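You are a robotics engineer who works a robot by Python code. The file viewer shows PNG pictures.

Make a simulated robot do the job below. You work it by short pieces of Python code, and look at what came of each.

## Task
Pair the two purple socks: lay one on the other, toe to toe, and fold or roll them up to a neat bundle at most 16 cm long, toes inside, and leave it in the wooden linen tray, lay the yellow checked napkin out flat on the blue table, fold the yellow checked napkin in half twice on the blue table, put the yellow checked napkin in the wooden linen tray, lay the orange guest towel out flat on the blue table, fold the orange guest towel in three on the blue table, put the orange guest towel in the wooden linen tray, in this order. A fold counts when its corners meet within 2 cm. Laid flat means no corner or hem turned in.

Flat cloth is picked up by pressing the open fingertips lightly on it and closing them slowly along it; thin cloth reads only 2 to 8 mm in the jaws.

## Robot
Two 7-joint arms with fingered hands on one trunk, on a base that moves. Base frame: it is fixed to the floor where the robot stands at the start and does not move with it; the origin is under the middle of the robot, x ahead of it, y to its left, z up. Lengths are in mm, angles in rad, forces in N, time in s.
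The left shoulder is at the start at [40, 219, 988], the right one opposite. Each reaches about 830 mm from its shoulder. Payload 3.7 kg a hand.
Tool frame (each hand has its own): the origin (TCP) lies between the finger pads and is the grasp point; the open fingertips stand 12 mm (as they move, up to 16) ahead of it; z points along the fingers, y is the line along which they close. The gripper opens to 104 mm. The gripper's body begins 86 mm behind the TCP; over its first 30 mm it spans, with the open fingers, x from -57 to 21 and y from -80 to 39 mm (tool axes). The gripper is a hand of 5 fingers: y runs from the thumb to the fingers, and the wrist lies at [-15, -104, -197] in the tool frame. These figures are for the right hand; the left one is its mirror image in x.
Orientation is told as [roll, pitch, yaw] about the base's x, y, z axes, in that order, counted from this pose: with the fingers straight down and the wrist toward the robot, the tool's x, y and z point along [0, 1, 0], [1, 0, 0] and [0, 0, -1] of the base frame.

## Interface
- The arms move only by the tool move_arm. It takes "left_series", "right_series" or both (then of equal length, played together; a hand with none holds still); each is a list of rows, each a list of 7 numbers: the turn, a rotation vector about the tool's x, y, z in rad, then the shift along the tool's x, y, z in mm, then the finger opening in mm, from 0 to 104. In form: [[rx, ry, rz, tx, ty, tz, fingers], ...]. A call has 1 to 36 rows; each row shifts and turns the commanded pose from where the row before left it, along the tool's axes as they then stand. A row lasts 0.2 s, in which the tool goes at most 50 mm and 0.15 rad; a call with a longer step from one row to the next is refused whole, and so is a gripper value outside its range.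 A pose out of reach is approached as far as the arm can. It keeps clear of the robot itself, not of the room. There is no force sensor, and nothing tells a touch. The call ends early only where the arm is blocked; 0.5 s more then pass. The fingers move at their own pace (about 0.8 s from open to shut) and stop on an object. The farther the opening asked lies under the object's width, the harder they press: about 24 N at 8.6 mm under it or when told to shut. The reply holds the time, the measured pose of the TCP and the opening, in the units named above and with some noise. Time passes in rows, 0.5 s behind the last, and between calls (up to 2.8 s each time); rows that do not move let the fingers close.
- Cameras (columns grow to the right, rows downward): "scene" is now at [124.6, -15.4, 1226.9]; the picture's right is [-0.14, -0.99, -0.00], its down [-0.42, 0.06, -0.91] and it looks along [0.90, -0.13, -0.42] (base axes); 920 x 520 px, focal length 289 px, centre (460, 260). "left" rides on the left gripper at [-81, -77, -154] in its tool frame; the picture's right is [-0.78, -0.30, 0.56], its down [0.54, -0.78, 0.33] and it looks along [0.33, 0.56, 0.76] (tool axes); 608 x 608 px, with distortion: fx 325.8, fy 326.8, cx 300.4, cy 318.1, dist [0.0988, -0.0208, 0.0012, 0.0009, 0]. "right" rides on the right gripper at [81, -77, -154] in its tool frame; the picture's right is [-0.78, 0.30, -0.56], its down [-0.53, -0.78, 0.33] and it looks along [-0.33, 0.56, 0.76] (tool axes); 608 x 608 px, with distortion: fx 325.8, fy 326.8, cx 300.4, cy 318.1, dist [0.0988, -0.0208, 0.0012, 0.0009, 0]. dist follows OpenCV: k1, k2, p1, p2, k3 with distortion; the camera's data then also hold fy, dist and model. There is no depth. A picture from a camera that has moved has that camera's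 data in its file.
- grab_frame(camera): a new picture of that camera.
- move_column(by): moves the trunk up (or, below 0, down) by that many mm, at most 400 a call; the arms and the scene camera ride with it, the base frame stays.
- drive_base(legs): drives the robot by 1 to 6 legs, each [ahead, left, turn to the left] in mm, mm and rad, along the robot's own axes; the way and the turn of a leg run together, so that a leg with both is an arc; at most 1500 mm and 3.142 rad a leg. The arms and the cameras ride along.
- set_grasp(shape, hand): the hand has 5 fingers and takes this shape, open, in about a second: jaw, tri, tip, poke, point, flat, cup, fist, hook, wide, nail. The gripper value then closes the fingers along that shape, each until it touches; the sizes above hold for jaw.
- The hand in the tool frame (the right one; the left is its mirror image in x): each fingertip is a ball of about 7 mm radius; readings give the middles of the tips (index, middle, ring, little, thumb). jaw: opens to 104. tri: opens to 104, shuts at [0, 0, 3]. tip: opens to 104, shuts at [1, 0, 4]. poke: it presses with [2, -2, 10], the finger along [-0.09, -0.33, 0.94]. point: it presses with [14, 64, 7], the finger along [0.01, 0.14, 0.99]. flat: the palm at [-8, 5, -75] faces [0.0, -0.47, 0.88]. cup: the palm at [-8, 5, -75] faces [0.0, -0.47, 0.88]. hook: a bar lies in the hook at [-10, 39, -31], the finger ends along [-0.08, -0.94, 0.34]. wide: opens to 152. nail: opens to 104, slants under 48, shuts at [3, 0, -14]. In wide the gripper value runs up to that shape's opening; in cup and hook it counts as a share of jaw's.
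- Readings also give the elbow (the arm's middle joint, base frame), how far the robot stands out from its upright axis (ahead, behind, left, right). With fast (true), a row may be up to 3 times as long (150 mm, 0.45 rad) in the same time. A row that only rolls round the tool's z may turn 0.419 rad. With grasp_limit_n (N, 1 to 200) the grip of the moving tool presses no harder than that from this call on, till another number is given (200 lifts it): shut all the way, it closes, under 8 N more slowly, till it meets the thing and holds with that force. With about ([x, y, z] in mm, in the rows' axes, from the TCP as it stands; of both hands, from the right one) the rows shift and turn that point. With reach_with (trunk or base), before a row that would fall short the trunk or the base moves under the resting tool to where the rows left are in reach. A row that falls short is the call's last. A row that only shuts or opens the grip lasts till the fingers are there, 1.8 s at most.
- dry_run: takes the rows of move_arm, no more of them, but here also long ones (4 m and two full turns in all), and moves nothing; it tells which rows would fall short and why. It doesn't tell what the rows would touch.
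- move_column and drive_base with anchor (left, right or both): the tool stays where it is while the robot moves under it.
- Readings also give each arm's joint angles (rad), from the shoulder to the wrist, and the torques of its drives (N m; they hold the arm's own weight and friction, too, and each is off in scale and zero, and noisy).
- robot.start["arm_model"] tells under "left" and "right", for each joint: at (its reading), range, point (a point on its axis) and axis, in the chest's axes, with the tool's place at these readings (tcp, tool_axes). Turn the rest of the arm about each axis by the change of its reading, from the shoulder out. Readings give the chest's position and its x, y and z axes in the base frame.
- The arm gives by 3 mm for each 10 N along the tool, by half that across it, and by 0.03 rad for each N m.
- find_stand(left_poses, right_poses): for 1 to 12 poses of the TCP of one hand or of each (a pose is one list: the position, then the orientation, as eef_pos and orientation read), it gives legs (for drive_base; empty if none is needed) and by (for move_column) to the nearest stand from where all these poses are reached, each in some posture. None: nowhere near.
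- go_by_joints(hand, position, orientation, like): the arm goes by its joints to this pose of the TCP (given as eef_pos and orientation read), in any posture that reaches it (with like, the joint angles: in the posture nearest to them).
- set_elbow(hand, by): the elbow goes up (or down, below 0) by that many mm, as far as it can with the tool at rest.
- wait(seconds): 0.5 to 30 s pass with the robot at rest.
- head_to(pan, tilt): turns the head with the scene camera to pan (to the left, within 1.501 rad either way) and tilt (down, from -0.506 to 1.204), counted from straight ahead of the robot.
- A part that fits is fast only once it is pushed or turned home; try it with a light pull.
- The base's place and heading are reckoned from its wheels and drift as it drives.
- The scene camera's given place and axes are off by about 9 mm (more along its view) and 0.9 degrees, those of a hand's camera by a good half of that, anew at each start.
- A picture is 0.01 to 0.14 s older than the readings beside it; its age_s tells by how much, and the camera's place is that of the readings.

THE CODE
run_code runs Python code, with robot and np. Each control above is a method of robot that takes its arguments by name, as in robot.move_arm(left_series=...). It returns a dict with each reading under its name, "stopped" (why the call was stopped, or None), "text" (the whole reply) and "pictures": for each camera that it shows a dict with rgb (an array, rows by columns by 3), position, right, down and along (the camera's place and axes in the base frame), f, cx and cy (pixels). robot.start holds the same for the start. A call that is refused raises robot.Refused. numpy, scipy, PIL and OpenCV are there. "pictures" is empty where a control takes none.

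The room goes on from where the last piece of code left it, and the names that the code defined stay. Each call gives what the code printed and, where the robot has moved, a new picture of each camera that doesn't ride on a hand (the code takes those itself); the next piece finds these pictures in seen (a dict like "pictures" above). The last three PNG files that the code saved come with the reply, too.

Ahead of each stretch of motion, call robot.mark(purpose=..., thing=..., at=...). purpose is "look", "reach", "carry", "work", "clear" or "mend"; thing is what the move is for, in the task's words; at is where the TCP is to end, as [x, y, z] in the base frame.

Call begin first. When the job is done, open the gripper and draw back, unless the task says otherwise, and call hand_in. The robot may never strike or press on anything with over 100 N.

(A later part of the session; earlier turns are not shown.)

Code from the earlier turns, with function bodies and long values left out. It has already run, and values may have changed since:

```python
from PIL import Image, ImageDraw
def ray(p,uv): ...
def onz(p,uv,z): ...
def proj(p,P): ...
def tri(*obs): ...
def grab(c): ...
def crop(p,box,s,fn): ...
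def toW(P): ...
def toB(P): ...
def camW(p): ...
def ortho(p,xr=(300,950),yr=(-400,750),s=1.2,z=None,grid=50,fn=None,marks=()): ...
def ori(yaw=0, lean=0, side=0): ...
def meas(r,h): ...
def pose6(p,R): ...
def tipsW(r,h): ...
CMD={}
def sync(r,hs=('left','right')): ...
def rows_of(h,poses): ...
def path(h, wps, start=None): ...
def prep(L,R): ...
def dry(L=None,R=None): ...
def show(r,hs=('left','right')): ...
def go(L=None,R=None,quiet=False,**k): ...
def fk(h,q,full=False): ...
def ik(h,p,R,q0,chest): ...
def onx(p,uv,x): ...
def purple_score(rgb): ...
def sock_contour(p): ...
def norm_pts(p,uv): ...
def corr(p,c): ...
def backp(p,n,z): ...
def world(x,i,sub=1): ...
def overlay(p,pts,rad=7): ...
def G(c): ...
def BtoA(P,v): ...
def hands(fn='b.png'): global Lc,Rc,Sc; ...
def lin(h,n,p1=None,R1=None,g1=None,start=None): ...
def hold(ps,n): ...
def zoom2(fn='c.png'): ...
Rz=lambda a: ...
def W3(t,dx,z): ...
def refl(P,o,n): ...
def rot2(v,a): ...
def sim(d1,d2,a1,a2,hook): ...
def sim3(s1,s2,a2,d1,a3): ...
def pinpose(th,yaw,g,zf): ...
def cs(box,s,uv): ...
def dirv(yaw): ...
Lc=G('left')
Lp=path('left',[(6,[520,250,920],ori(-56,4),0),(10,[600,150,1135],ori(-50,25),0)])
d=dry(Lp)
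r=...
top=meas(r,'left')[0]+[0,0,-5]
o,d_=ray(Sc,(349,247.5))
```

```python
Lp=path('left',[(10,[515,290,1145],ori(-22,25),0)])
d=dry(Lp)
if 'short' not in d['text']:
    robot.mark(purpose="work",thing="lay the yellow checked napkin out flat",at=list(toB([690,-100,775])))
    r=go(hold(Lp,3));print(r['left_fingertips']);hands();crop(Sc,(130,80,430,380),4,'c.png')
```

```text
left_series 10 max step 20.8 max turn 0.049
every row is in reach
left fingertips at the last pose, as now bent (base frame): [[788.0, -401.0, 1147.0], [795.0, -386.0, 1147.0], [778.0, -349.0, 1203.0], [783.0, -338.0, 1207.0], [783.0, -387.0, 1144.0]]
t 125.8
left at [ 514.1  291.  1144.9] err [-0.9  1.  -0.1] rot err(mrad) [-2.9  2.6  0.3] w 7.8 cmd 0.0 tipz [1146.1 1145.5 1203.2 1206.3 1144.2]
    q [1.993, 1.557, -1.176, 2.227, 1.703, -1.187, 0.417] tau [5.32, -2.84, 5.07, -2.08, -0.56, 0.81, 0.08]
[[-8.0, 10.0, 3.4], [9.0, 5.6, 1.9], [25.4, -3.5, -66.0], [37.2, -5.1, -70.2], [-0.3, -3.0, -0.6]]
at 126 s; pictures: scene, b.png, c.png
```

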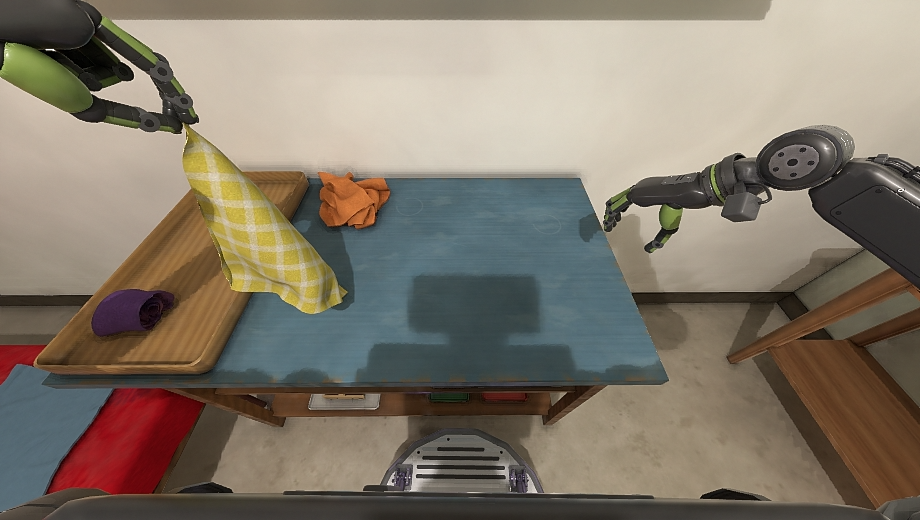

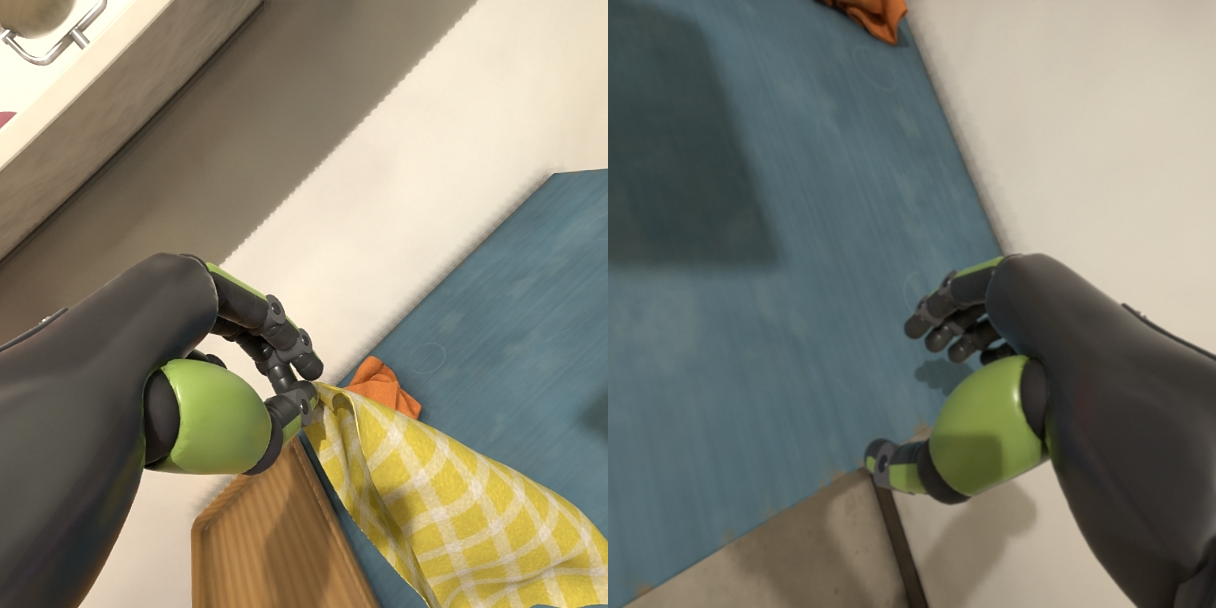

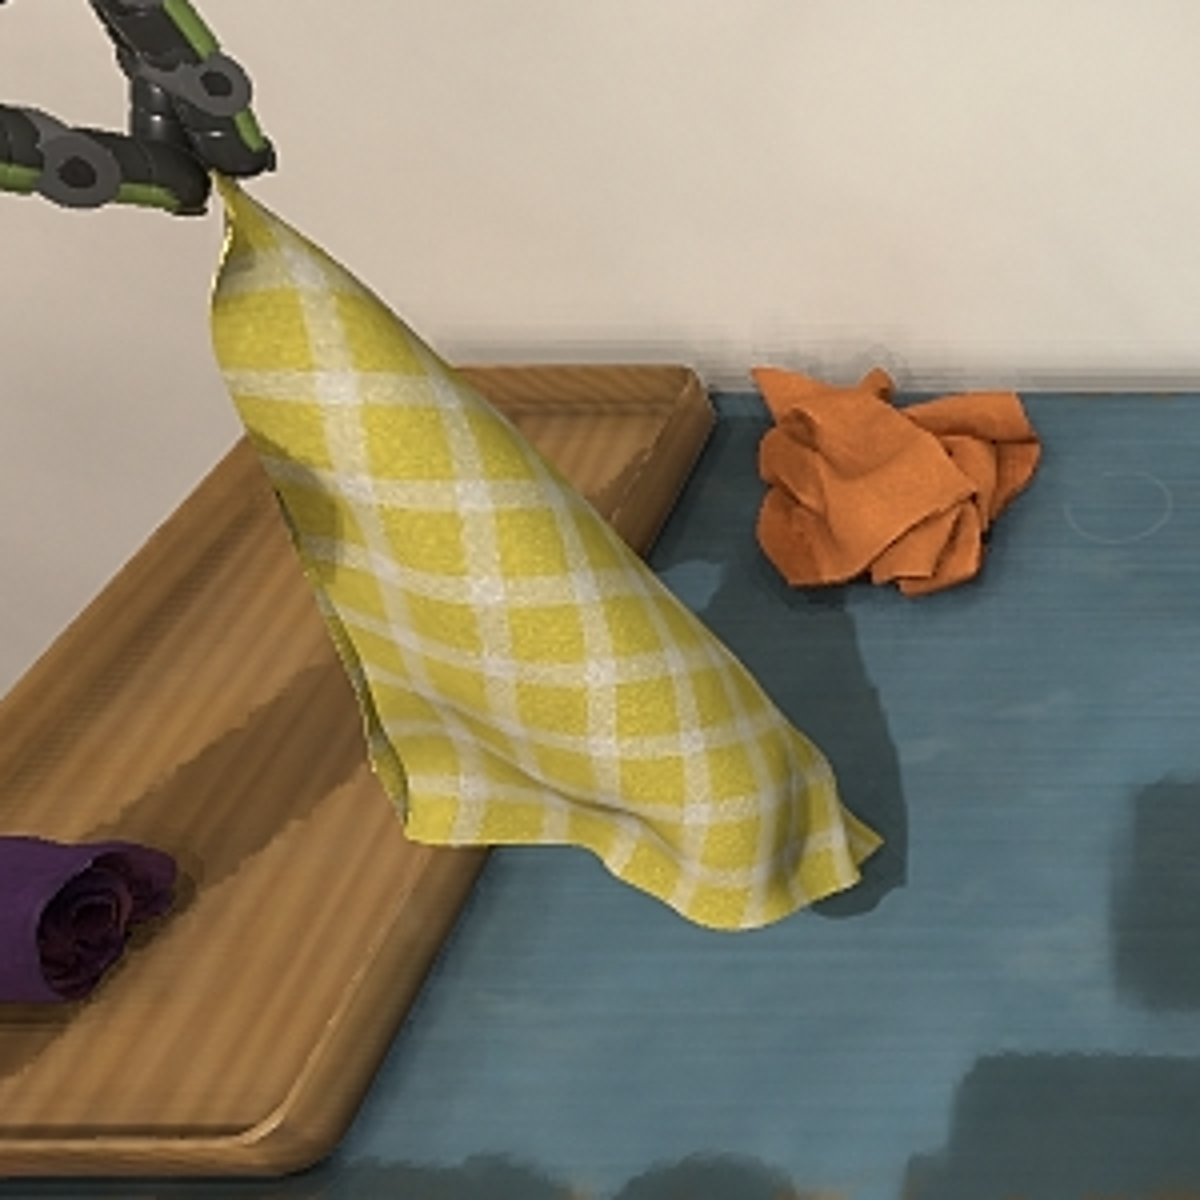

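```python
def onsph(p,uv,c,Ln):
    o,d_=ray(p,uv);b=d_@(o-c);ds=b*b-((o-c)@(o-c)-Ln**2)
    return o+d_*(-b+np.sqrt(max(ds,0)))
top=meas(r,'left')[0]+[0,0,-5]
lo=onsph(Sc,(350.5,290.5),top,355);c3=onsph(Sc,(232,290),top,255);print(lo-top,c3-top)
u=dirv(-64);p0=CMD['left'][0].copy()
def lay(s,z): q=p0+u*s;q[2]=z;return q
Lp=path('left',[(4,lay(25,1100),ori(-22,24),0),(8,lay(215,955),ori(-22,14),0)])
r=go(Lp);hands();crop(Sc,(260,120,520,380),4,'c.png')
```

```text
[  31.9  -62.6 -348. ] [ -37.    75.4 -240.8]
t 132.1
left at [608.9  95.9 955.4] err [-0.3 -0.8  0.4] rot err(mrad) [ 1.2 -2.3  0.5] w 7.8 cmd 0.0 tipz [ 954.5  954.9 1018.6 1022.3  955.3]
    q [1.682, 0.866, -1.569, 2.218, 0.89, -1.129, 1.143] tau [11.3, 0.55, 6.71, -0.41, -1.12, 0.38, 0.14]
at 132 s; pictures: scene, b.png, c.png
```

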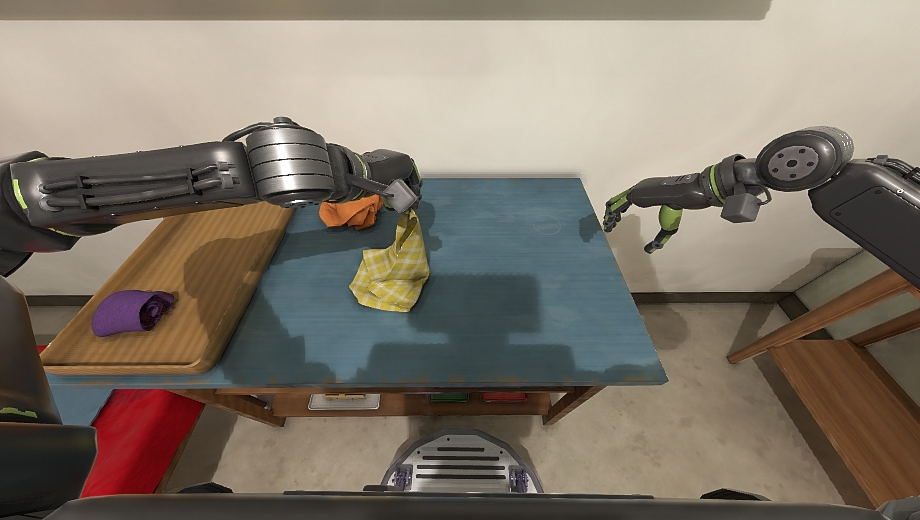

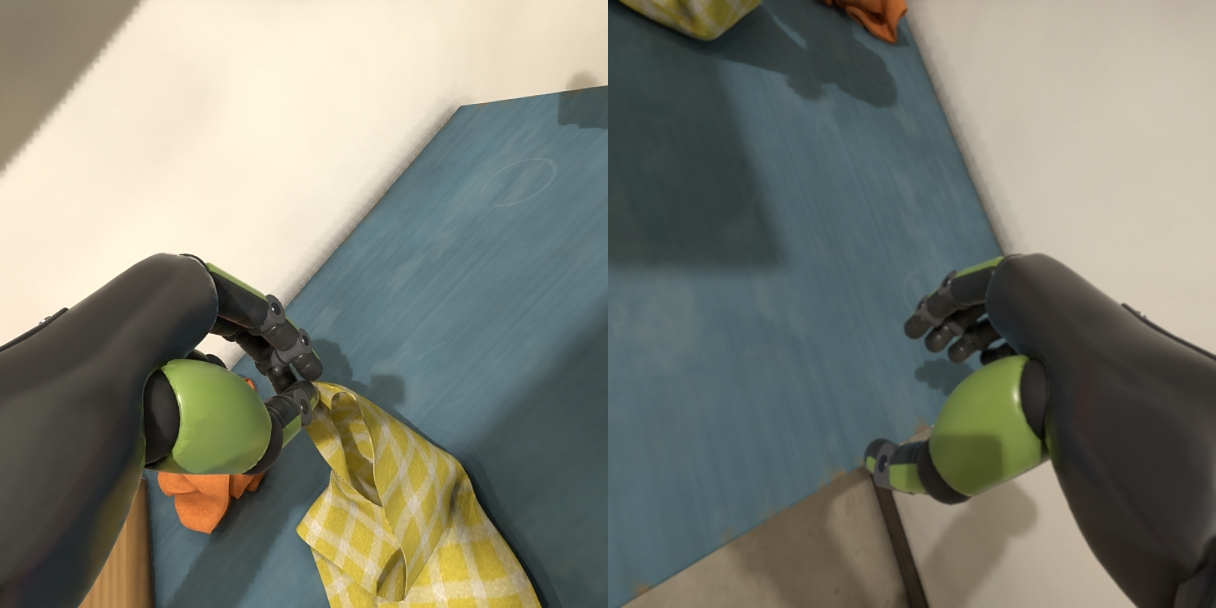

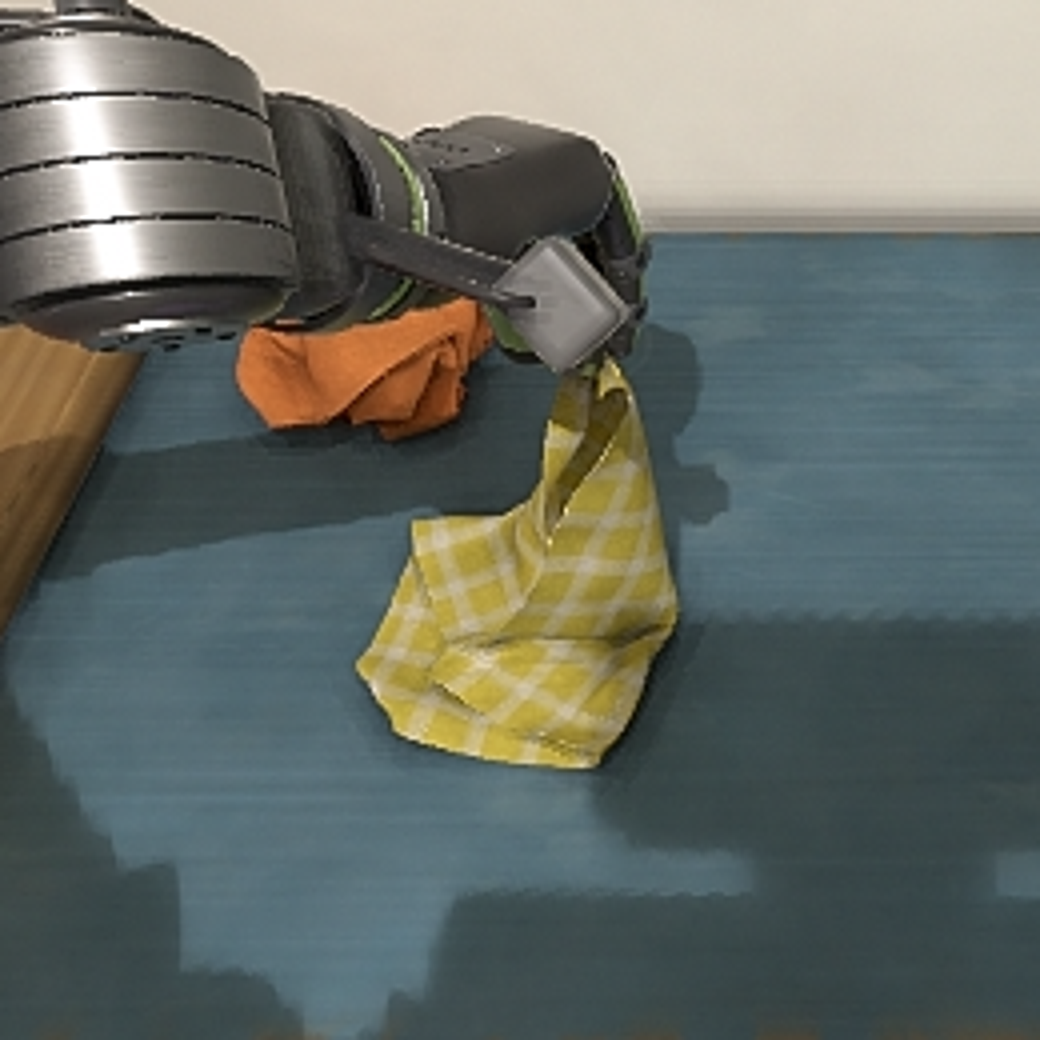

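```python
crop(Sc,(335,200,445,320),9,'a.png');crop(Lc,(280,370,560,608),4,'b.png')
print(tri((Sc,(363,250)),(Lc,(297,531))),tri((Sc,(363,250)),(Lc,(309,546))))
```

```text
(array([659.3, 227.9, 784.9]), [1.4, 1.4]) (array([622.6, 205.7, 824.9]), [5.6, 5.6])
at 132 s; pictures: a.png, b.png
```

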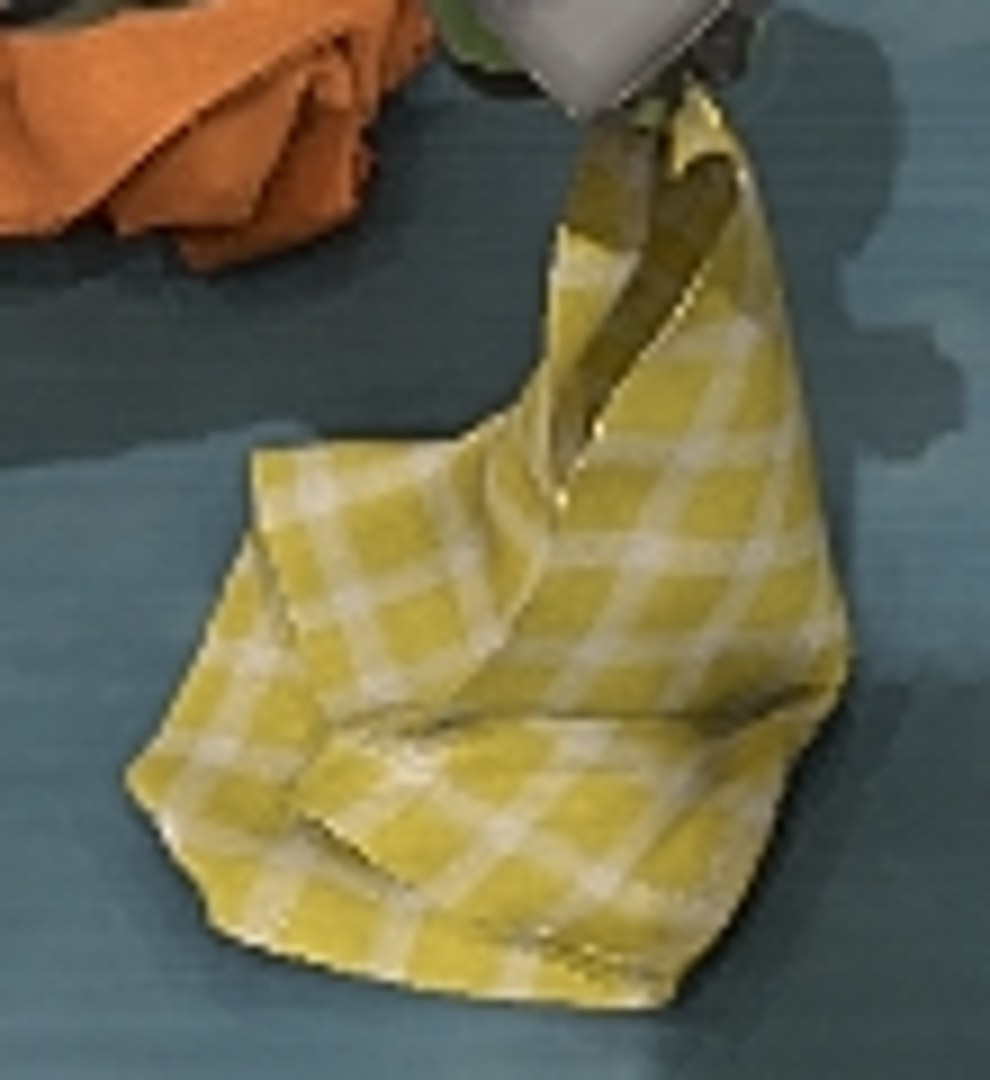

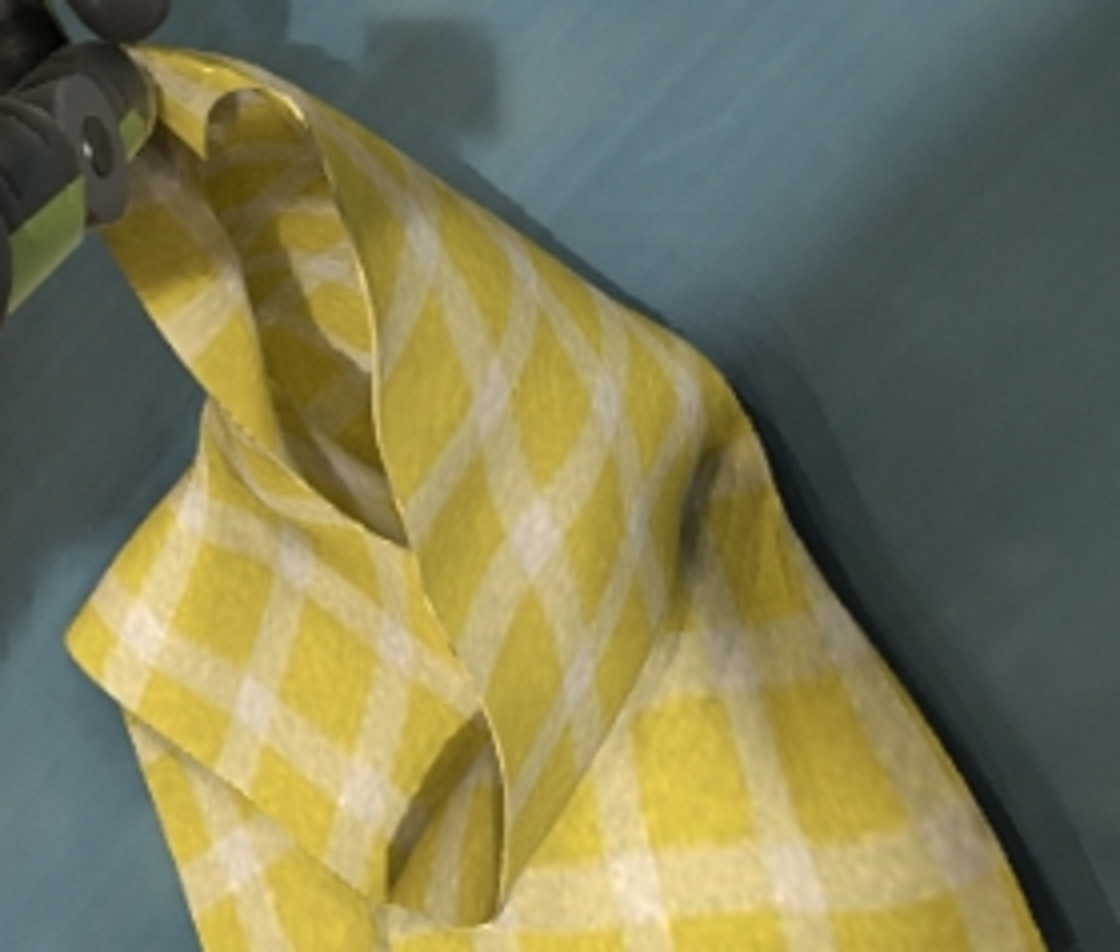

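```python
qL=np.array(r['left_joint angles']);qR=np.array(r['right_joint angles']);CH=toW(r['chest position'])
np.set_printoptions(precision=2)
for yaw in (0,15,30,42):
  for ln in (25,40):
    q,e=ik('left',[650,70,1135],ori(yaw,ln),qL,CH);print('L',yaw,ln,q,round(e,1),fk('left',q,True)[2][3]+CH,fk('left',q,True)[2][5]+CH)
for yaw in (48,63,78,90):
    R_=ori(yaw,0,-45);q,e=ik('right',[575,100,895],R_,qR,CH);print('R',yaw,R_[:,2],q,round(e,1),fk('right',q,True)[2][3]+CH,fk('right',q,True)[2][5]+CH)
np.set_printoptions(precision=1)
```

```text
L 0 25 [ 2.01  0.55 -1.45  1.95  0.99 -1.56  1.37] 0.0 [ 424.95  368.57 1210.44] [ 471.99   84.92 1269.63]
L 0 40 [ 1.93  0.58 -1.47  2.13  0.64 -1.61  1.49] 0.0 [ 430.64  376.42 1186.63] [ 443.21   84.92 1218.98]
L 15 25 [ 2.05  0.4  -1.49  1.86  0.97 -1.8   1.56] 0.0 [ 437.77  326.35 1226.03] [ 474.2    38.35 1269.63]
L 15 40 [ 1.98  0.4  -1.53  2.02  0.66 -1.89  1.64] 0.0 [ 447.38  324.24 1207.69] [ 446.4    30.9  1218.98]
L 30 25 [ 2.07  0.26 -1.55  1.72  1.01 -1.99  1.72] 0.0 [ 444.75  282.55 1238.49] [ 488.38   -6.07 1269.63]
L 30 40 [ 2.16  0.21 -1.75  1.85  0.89 -1.99  1.88] 0.0 [ 434.28  268.68 1260.47] [ 463.45  -20.46 1218.98]
L 42 25 [ 2.21  0.14 -1.75  1.57  1.21 -1.99  1.88] 0.0 [ 427.72  244.39 1274.76] [ 507.72  -38.01 1269.64]
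L 42 40 [ 2.29  0.05 -1.93  1.67  1.13 -1.99  2.02] 0.0 [ 414.6   217.64 1292.83] [ 486.34  -57.27 1218.98]
R 48 [ 0.53 -0.47 -0.71] [ 1.37 -0.07 -1.55  1.82  0.41 -1.8   0.61] 0.0 [ 481.07 -175.24 1025.81] [ 409.37  108.69 1045.04]
R 63 [ 0.63 -0.32 -0.71] [ 1.29  0.06 -1.49  1.96  0.36 -1.62  0.38] 0.0 [ 478.21 -217.25 1001.55] [ 412.77   65.52 1045.05]
R 78 [ 0.69 -0.15 -0.71] [ 1.21  0.19 -1.4   2.04  0.41 -1.4   0.11] 0.0 [ 468.7  -258.55  980.39] [ 427.23   24.69 1045.06]
R 90 [ 0.71 -0.   -0.71] [ 1.23  0.3  -1.39  2.06  0.55 -1.17 -0.06] 0.0 [ 464.84 -291.59  987.63] [ 446.13   -4.39 1045.06]
at 132 s; pictures: none, as the robot has not moved
```

```python
robot.mark(purpose="mend",thing="yellow checked napkin, wings not opened: take a second corner in the air",at=list(toB([575,55,895])))
r=robot.set_grasp(shape='tri',hand='right');print(r['right_fingertips'])
p,R_,g=CMD['right'];CMD['right']=(p,R_,104.)
Lp=path('left',[(7,[610,110,1080],ori(-8,20),0),(7,[655,20,1140],ori(18,25),0)])
RRa=ori(66,0,-45)
Rp=path('right',[(5,[540,-260,910],ori(50,0,-12),60),(6,[470,-110,930],ori(60,0,-32),34),(6,[490,40,950],RRa,26)])
d=dry(Lp,Rp)
if 'short' not in d['text']:
    r=go(hold(Lp,7),Rp);hands();crop(Rc,(100,100,500,500),3,'c.png')
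```

```text
[[9.8, 57.4, 2.6], [-9.3, 58.4, 3.4], [-24.7, -6.5, -53.1], [-36.7, -8.1, -57.2], [0.4, -58.1, 2.0]]
left_series 17 max step 22.0 max turn 0.066
right_series 17 max step 32.1 max turn 0.065
right hand would fall short: row 8, 9, 10, 11 (row 8: joint 4 at its end (1 is at the shoulder); short by 14.0 mm and 0.035 rad; another posture of the arm reaches the last pose; with reach_with the robot looks for a place from which the rows are in reach)
left fingertips at the last pose, as now bent (base frame): [[839.0, -698.0, 1142.0], [835.0, -680.0, 1142.0], [798.0, -664.0, 1198.0], [795.0, -652.0, 1203.0], [826.0, -689.0, 1139.0]]
right fingertips at the last pose, as now bent (base frame): [[716.0, -572.0, 942.0], [726.0, -580.0, 954.0], [659.0, -609.0, 1006.0], [662.0, -612.0, 1017.0], [639.0, -662.0, 949.0]]
at 134 s; pictures: scene
```

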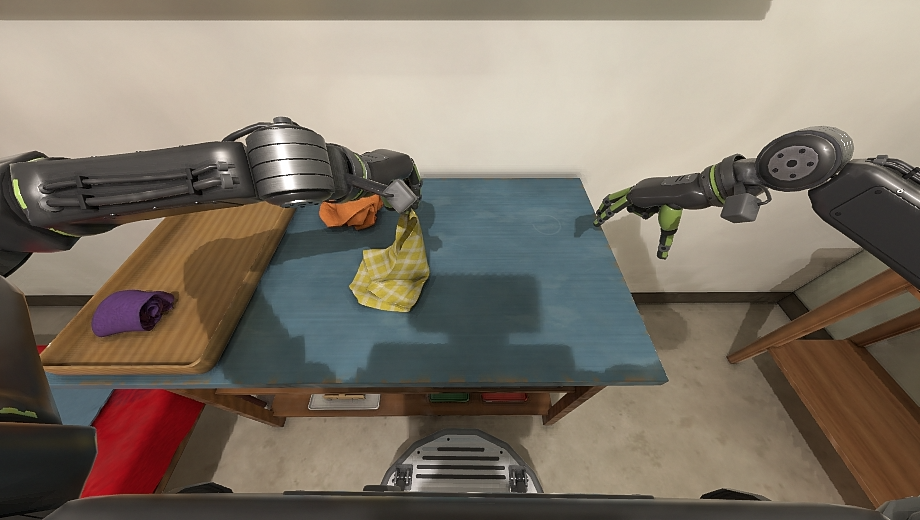

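```python
Lp=path('left',[(7,[635,105,1080],ori(-8,20),0),(7,[690,20,1140],ori(18,25),0)])
RRa=ori(66,0,-42)
Rp=path('right',[(6,[570,-260,910],ori(50,0,-5),60),(6,[535,-110,925],ori(60,0,-22),34),(6,[545,50,945],RRa,26)])
d=dry(Lp,Rp)
if 'short' not in d['text']:
    r=go(hold(Lp,7),Rp);hands();crop(Rc,(100,100,500,500),3,'c.png')
```

```text
left_series 18 max step 22.0 max turn 0.066
right_series 18 max step 32.0 max turn 0.061
every row is in reach
left fingertips at the last pose, as now bent (base frame): [[872.0, -709.0, 1142.0], [868.0, -692.0, 1142.0], [831.0, -675.0, 1199.0], [828.0, -663.0, 1203.0], [859.0, -701.0, 1139.0]]
right fingertips at the last pose, as now bent (base frame): [[771.0, -581.0, 938.0], [781.0, -590.0, 949.0], [716.0, -619.0, 1003.0], [719.0, -623.0, 1016.0], [694.0, -670.0, 945.0]]
t 140.5
left at [ 690.2   20.4 1140.9] err [0.2 0.4 0.9] rot err(mrad) [-3.   0.4 -0.4] w 7.8 cmd 0.0 tipz [1142.1 1141.5 1199.2 1202.3 1139.8]
    q [2.044, 0.199, -1.532, 1.583, 0.944, -1.766, 1.541] tau [13.86, 2.18, 6.31, -2.21, -1.34, -0.01, 0.16]
right at [545.2  48.9 946.1] err [ 0.2 -1.1  1.1] rot err(mrad) [-2.3  2.2 -2.9] w 27.1 cmd 26.0 tipz [ 937.   949.3 1004.4 1015.6  944.4]
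    q [1.44, 0.223, -1.407, 2.208, 0.609, -1.669, 0.429] tau [11.05, -0.42, 7.47, -0.39, -0.95, -0.01, 0.07]
at 141 s; pictures: scene, b.png, c.png
```

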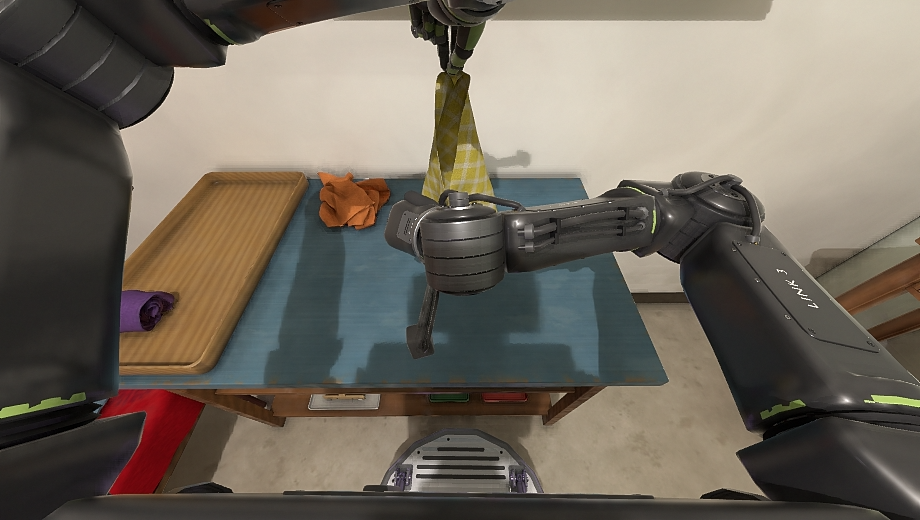

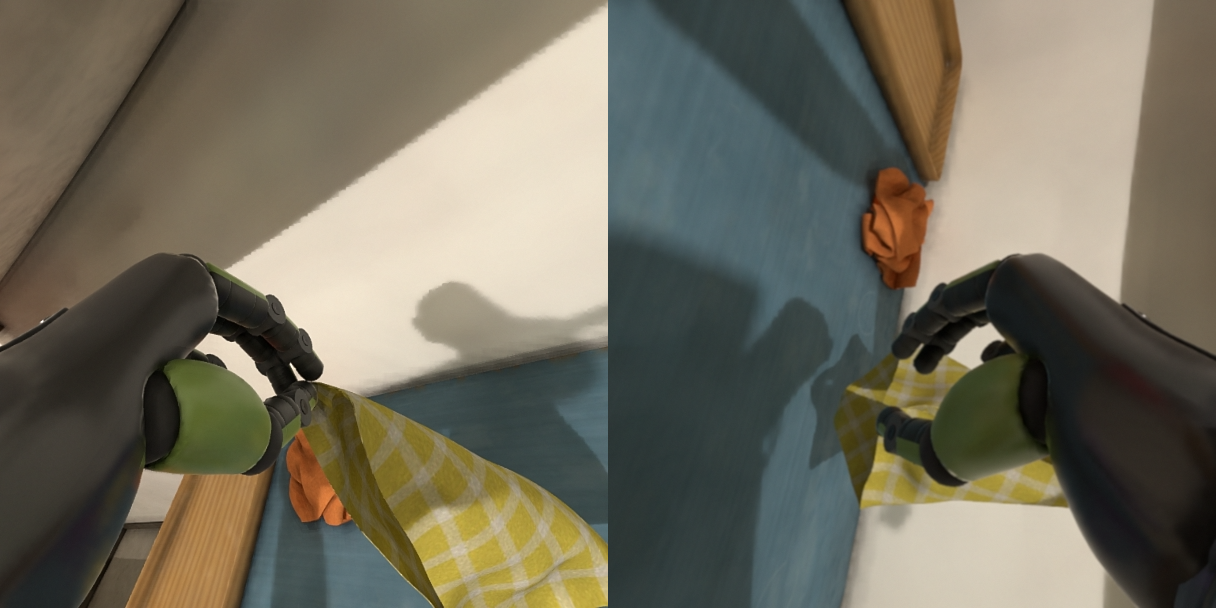

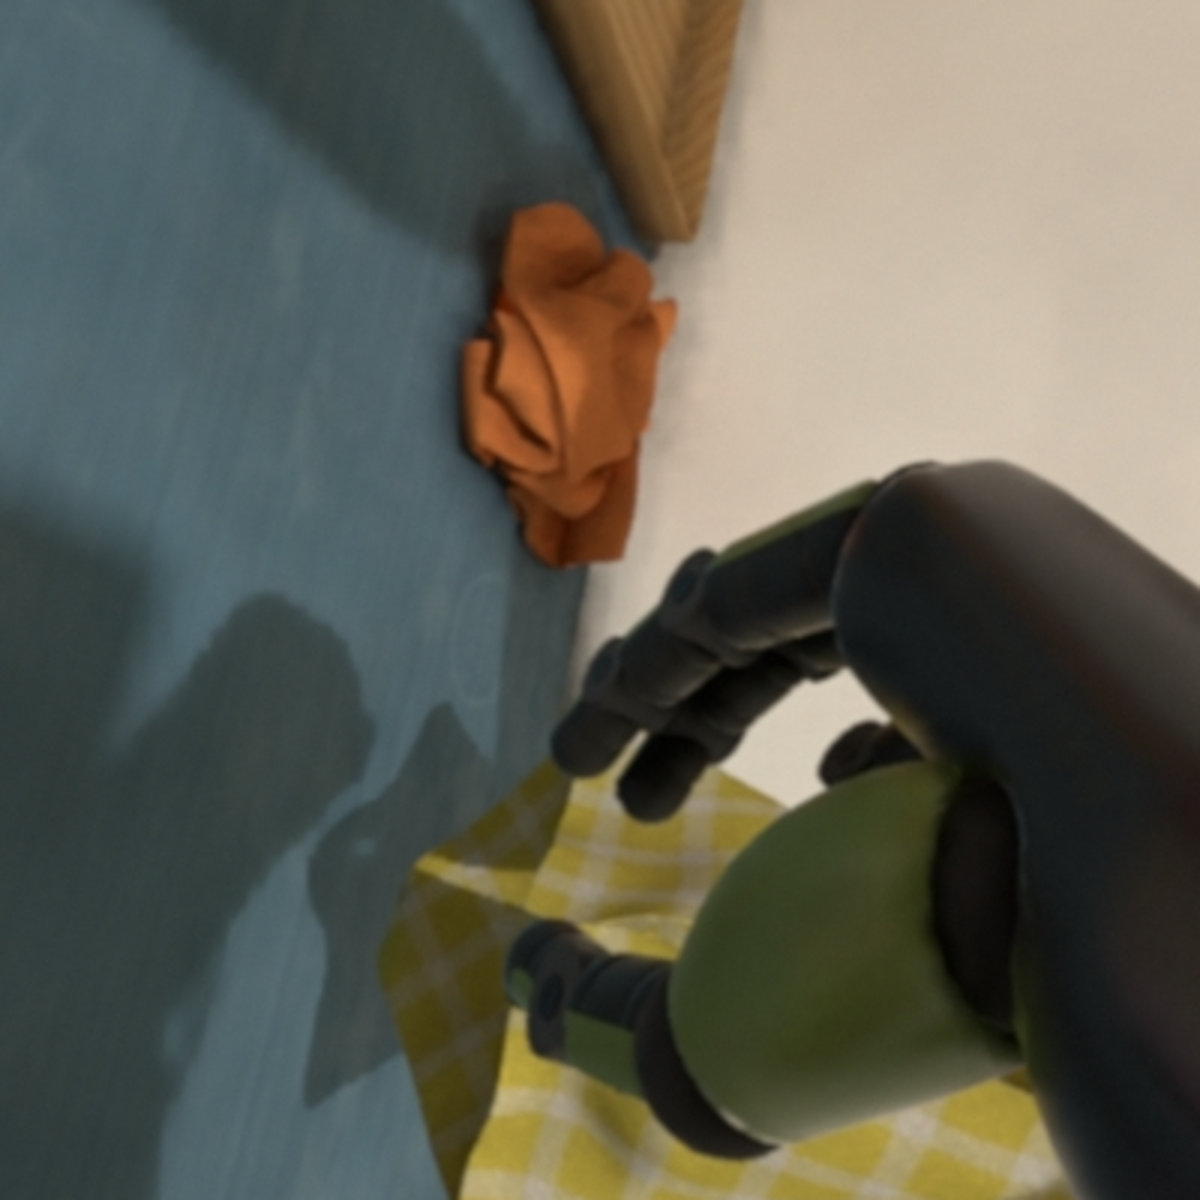

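```python
def enh(p,box,s,fn,gain=1.0,gam=0.8):
    a=p['rgb'][box[1]:box[3],box[0]:box[2]].astype(np.float32)/255
    a=np.clip((a*gain)**gam,0,1);Image.fromarray((a*255).astype(np.uint8)).resize(((box[2]-box[0])*s,(box[3]-box[1])*s),Image.BICUBIC).save(fn)
Rs_=[G('right') for i in range(3)];Rm=dict(Rs_[0]);Rm['rgb']=np.mean([q['rgb'] for q in Rs_],0).astype(np.uint8)
enh(Rm,(215,330,465,520),5,'a.png',1.2);enh(Sc,(405,60,515,215),7,'b.png',1.2);enh(Lc,(290,370,560,608),4,'c.png',1.2)
```

```text
at 143 s; pictures: a.png, b.png, c.png
```

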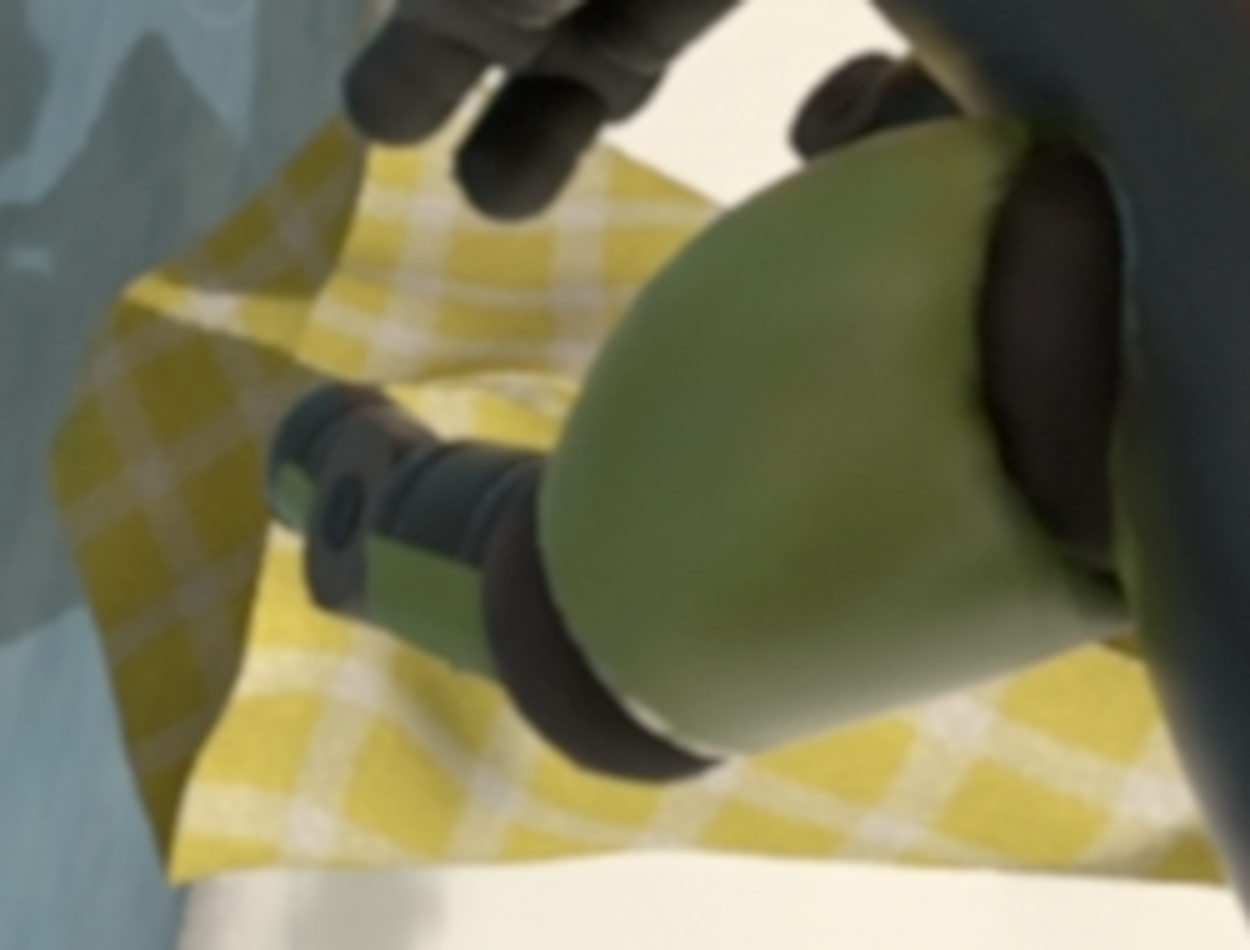

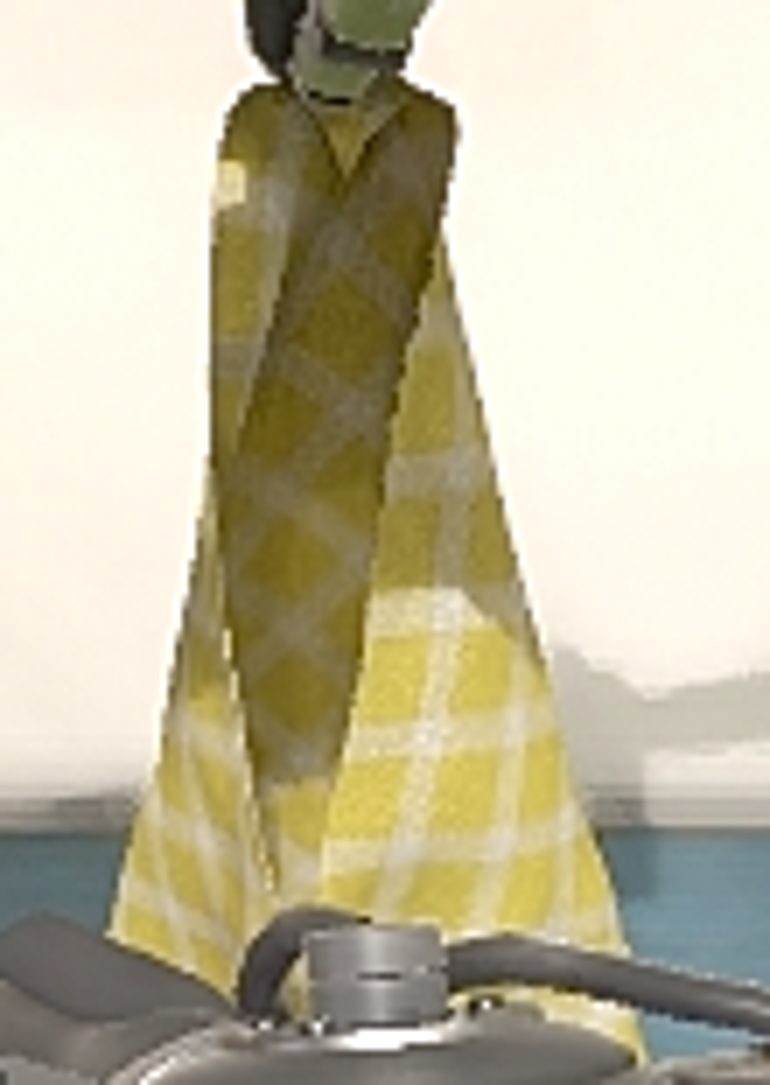

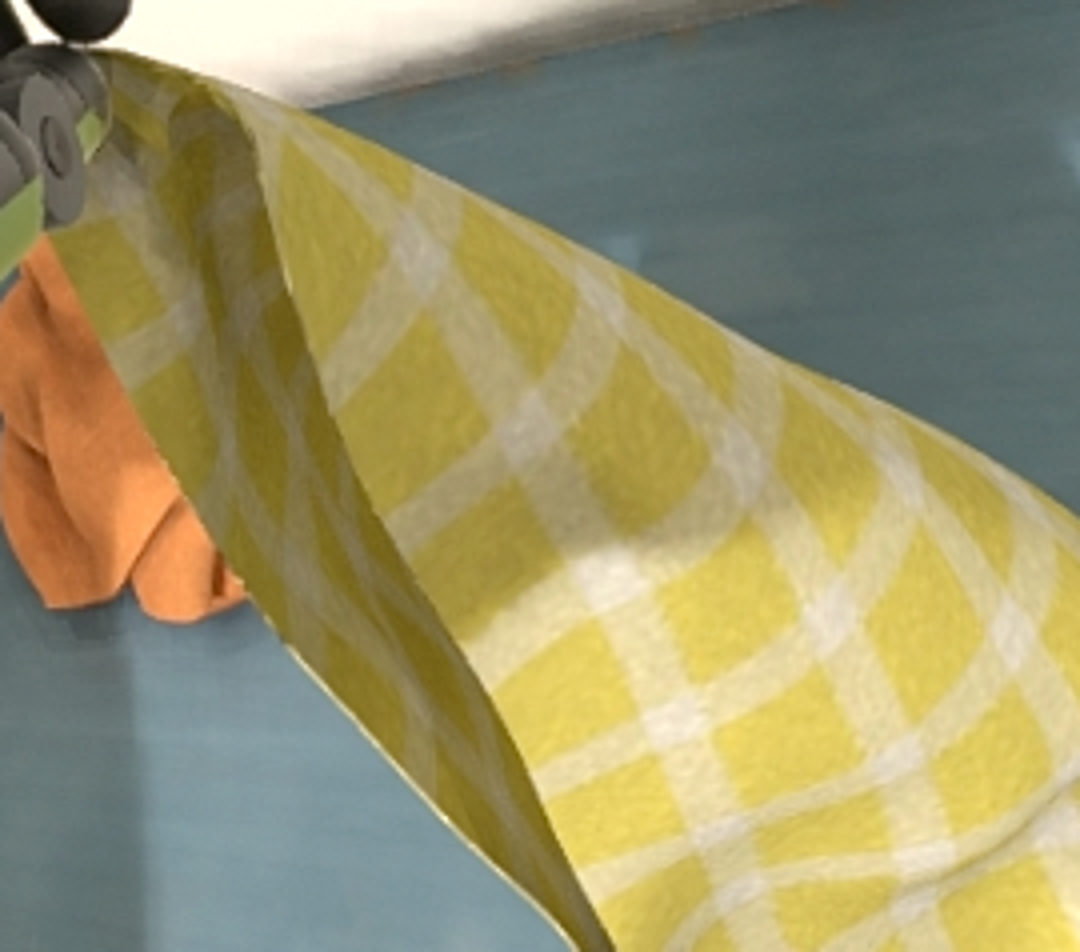

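```python
nearS=[(420,330),(388,470),(372,610),(352,740),(322,858)];nearL=[(335,400),(395,545),(480,680),(540,785),(590,895)]
HN=[]
for a,b in zip(nearS,nearL):
    X,e=tri((Sc,cs((405,60),7,a)),(Lc,cs((290,370),4,b)));HN.append(X);print('near',X,e,np.linalg.norm(X-meas(r,'left')[0]).round(0),(proj(Rm,X)[0]-[215,330])*5)
# far hem: match along the epipolar line
farS=[(213,355),(218,500),(235,660),(258,810),(278,905)]
polyL=np.array([(45,240),(120,380),(200,515),(290,650),(400,770),(500,870),(575,950)],float)
tt=np.linspace(0,len(polyL)-1,200);PL=np.c_[np.interp(tt,range(len(polyL)),polyL[:,0]),np.interp(tt,range(len(polyL)),polyL[:,1])]
for a in farS:
    res=[tri((Sc,cs((405,60),7,a)),(Lc,cs((290,370),4,b))) for b in PL];k=np.argmin([np.linalg.norm(X-ray(Sc,cs((405,60),7,a))[0]-((X-ray(Sc,cs((405,60),7,a))[0])@ray(Sc,cs((405,60),7,a))[1])*ray(Sc,cs((405,60),7,a))[1]) for X,e in res])
    print('far',res[k],PL[k],(proj(Rm,res[k][0])[0]-[215,330])*5)
top=meas(r,'left')[0]+[0,0,-5]
def onsph2(p,uv,c,Ln):
    o,d_=ray(p,uv);b=d_@(o-c);ds=b*b-((o-c)@(o-c)-Ln**2)
    return [o+d_*(-b+s*np.sqrt(max(ds,0))) for s in(-1,1)],round(ds)
for uv in[(300,360),(330,400),(275,510),(175,880),(365,150)]: print(uv,onsph2(Rm,cs((215,330),5,uv),top,252))
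```

```text
near [ 666.4    3.2 1098. ] [0.1, 0.1] 52.0 [1687.6  905.2]
near [ 659.7    9.7 1072.1] [0.0, 0.0] 76.0 [1469.5  797.3]
near [ 653.7   13.1 1043.5] [0.0, 0.0] 104.0 [1240.4  711.9]
near [ 649.4   18.5 1013.9] [1.0, 1.0] 133.0 [1021.6  615.5]
near [643.3  25.6 985. ] [0.6, 0.6] 163.0 [825.6 518.1]
far (array([ 676.1,   46.9, 1088.3]), [0.1, 0.1]) [119.6 379.3] [1581.1  537.3]
far (array([ 665.2,   46.8, 1062.3]), [0.1, 0.1]) [209.9 529.9] [1389.9  496.2]
far (array([ 653.9,   44.2, 1030.8]), [0.0, 0.0]) [331.5 695.2] [1158.8  463.5]
far (array([646. ,  40.2, 996.3]), [0.0, 0.0]) [467.3 837.3] [914.2 436.9]
far (array([639.6,  36. , 973.4]), [0.0, 0.0]) [566.  940.4] [756.1 431.5]
(300, 360) ([array([536.8,  38.4, 936.7]), array([663.8,  29.1, 885.4])], 4711)
(330, 400) ([array([526.4,  36.1, 945. ]), array([687.7,  21.1, 883.9])], 7493)
(275, 510) ([array([533.2,  23.7, 938.8]), array([665.7,   2. , 885.8])], 5212)
(175, 880) ([array([553.9, -18.9, 927.6]), array([607.3, -38.8, 905.4])], 934)
(365, 150) ([array([539.2,  61.9, 938.4]), array([663.3,  69.7, 890.2])], 4443)
at 143 s; pictures: none, as the robot has not moved
```

```python
for a,b in [((430,735),(680,720)),((515,720),(830,625)),((440,608),(615,570)),((408,860),(730,835))]: print(tri((Sc,cs((405,60),7,a)),(Lc,cs((290,370),4,b))))
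def byF(F,R_,g): return np.array(F,float)-R_@[0,7+g/2,3.5]
Re=ori(82,0,-62)
Rp=path('right',[(6,byF([612,36,1036],Re,32),Re,32),(5,byF([665,30,1016],Re,32),Re,32)])
d=dry(None,Rp)
if 'short' not in d['text']:
    robot.mark(purpose="reach",thing="hem of the hanging yellow checked napkin, to its second corner",at=list(toB([645,0,917])))
    r=go(None,Rp);hands();enh(Rc,(180,250,460,530),4,'a.png',1.2);enh(Lc,(290,370,560,608),4,'c.png',1.2)
```

```text
(array([ 660.4,   -0.1, 1007.9]), [0.7, 0.7])
(array([ 675. ,  -21. , 1002.7]), [0.8, 0.8])
(array([ 670.7,   -2.7, 1034. ]), [0.3, 0.3])
(array([654.3,   5.5, 977. ]), [1.5, 1.5])
right_series 11 max step 25.0 max turn 0.074
every row is in reach
right fingertips at the last pose, as now bent (base frame): [[836.0, -685.0, 1008.0], [844.0, -689.0, 1024.0], [792.0, -693.0, 1066.0], [791.0, -694.0, 1079.0], [820.0, -723.0, 1017.0]]
t 146.0
right at [ 658.2    7.6 1019.1] err [-0.6 -0.1  1.5] rot err(mrad) [-0.4 -2.9  0.8] w 31.8 cmd 32.0 tipz [1009.7 1025.4 1067.3 1079.4 1017.1]
    q [1.531, 0.532, -1.386, 2.105, 0.569, -1.127, -0.082] tau [11.03, 0.2, 7.77, -0.5, -1.02, 0.43, 0.08]
at 146 s; pictures: scene, b.png, a.png, c.png
```

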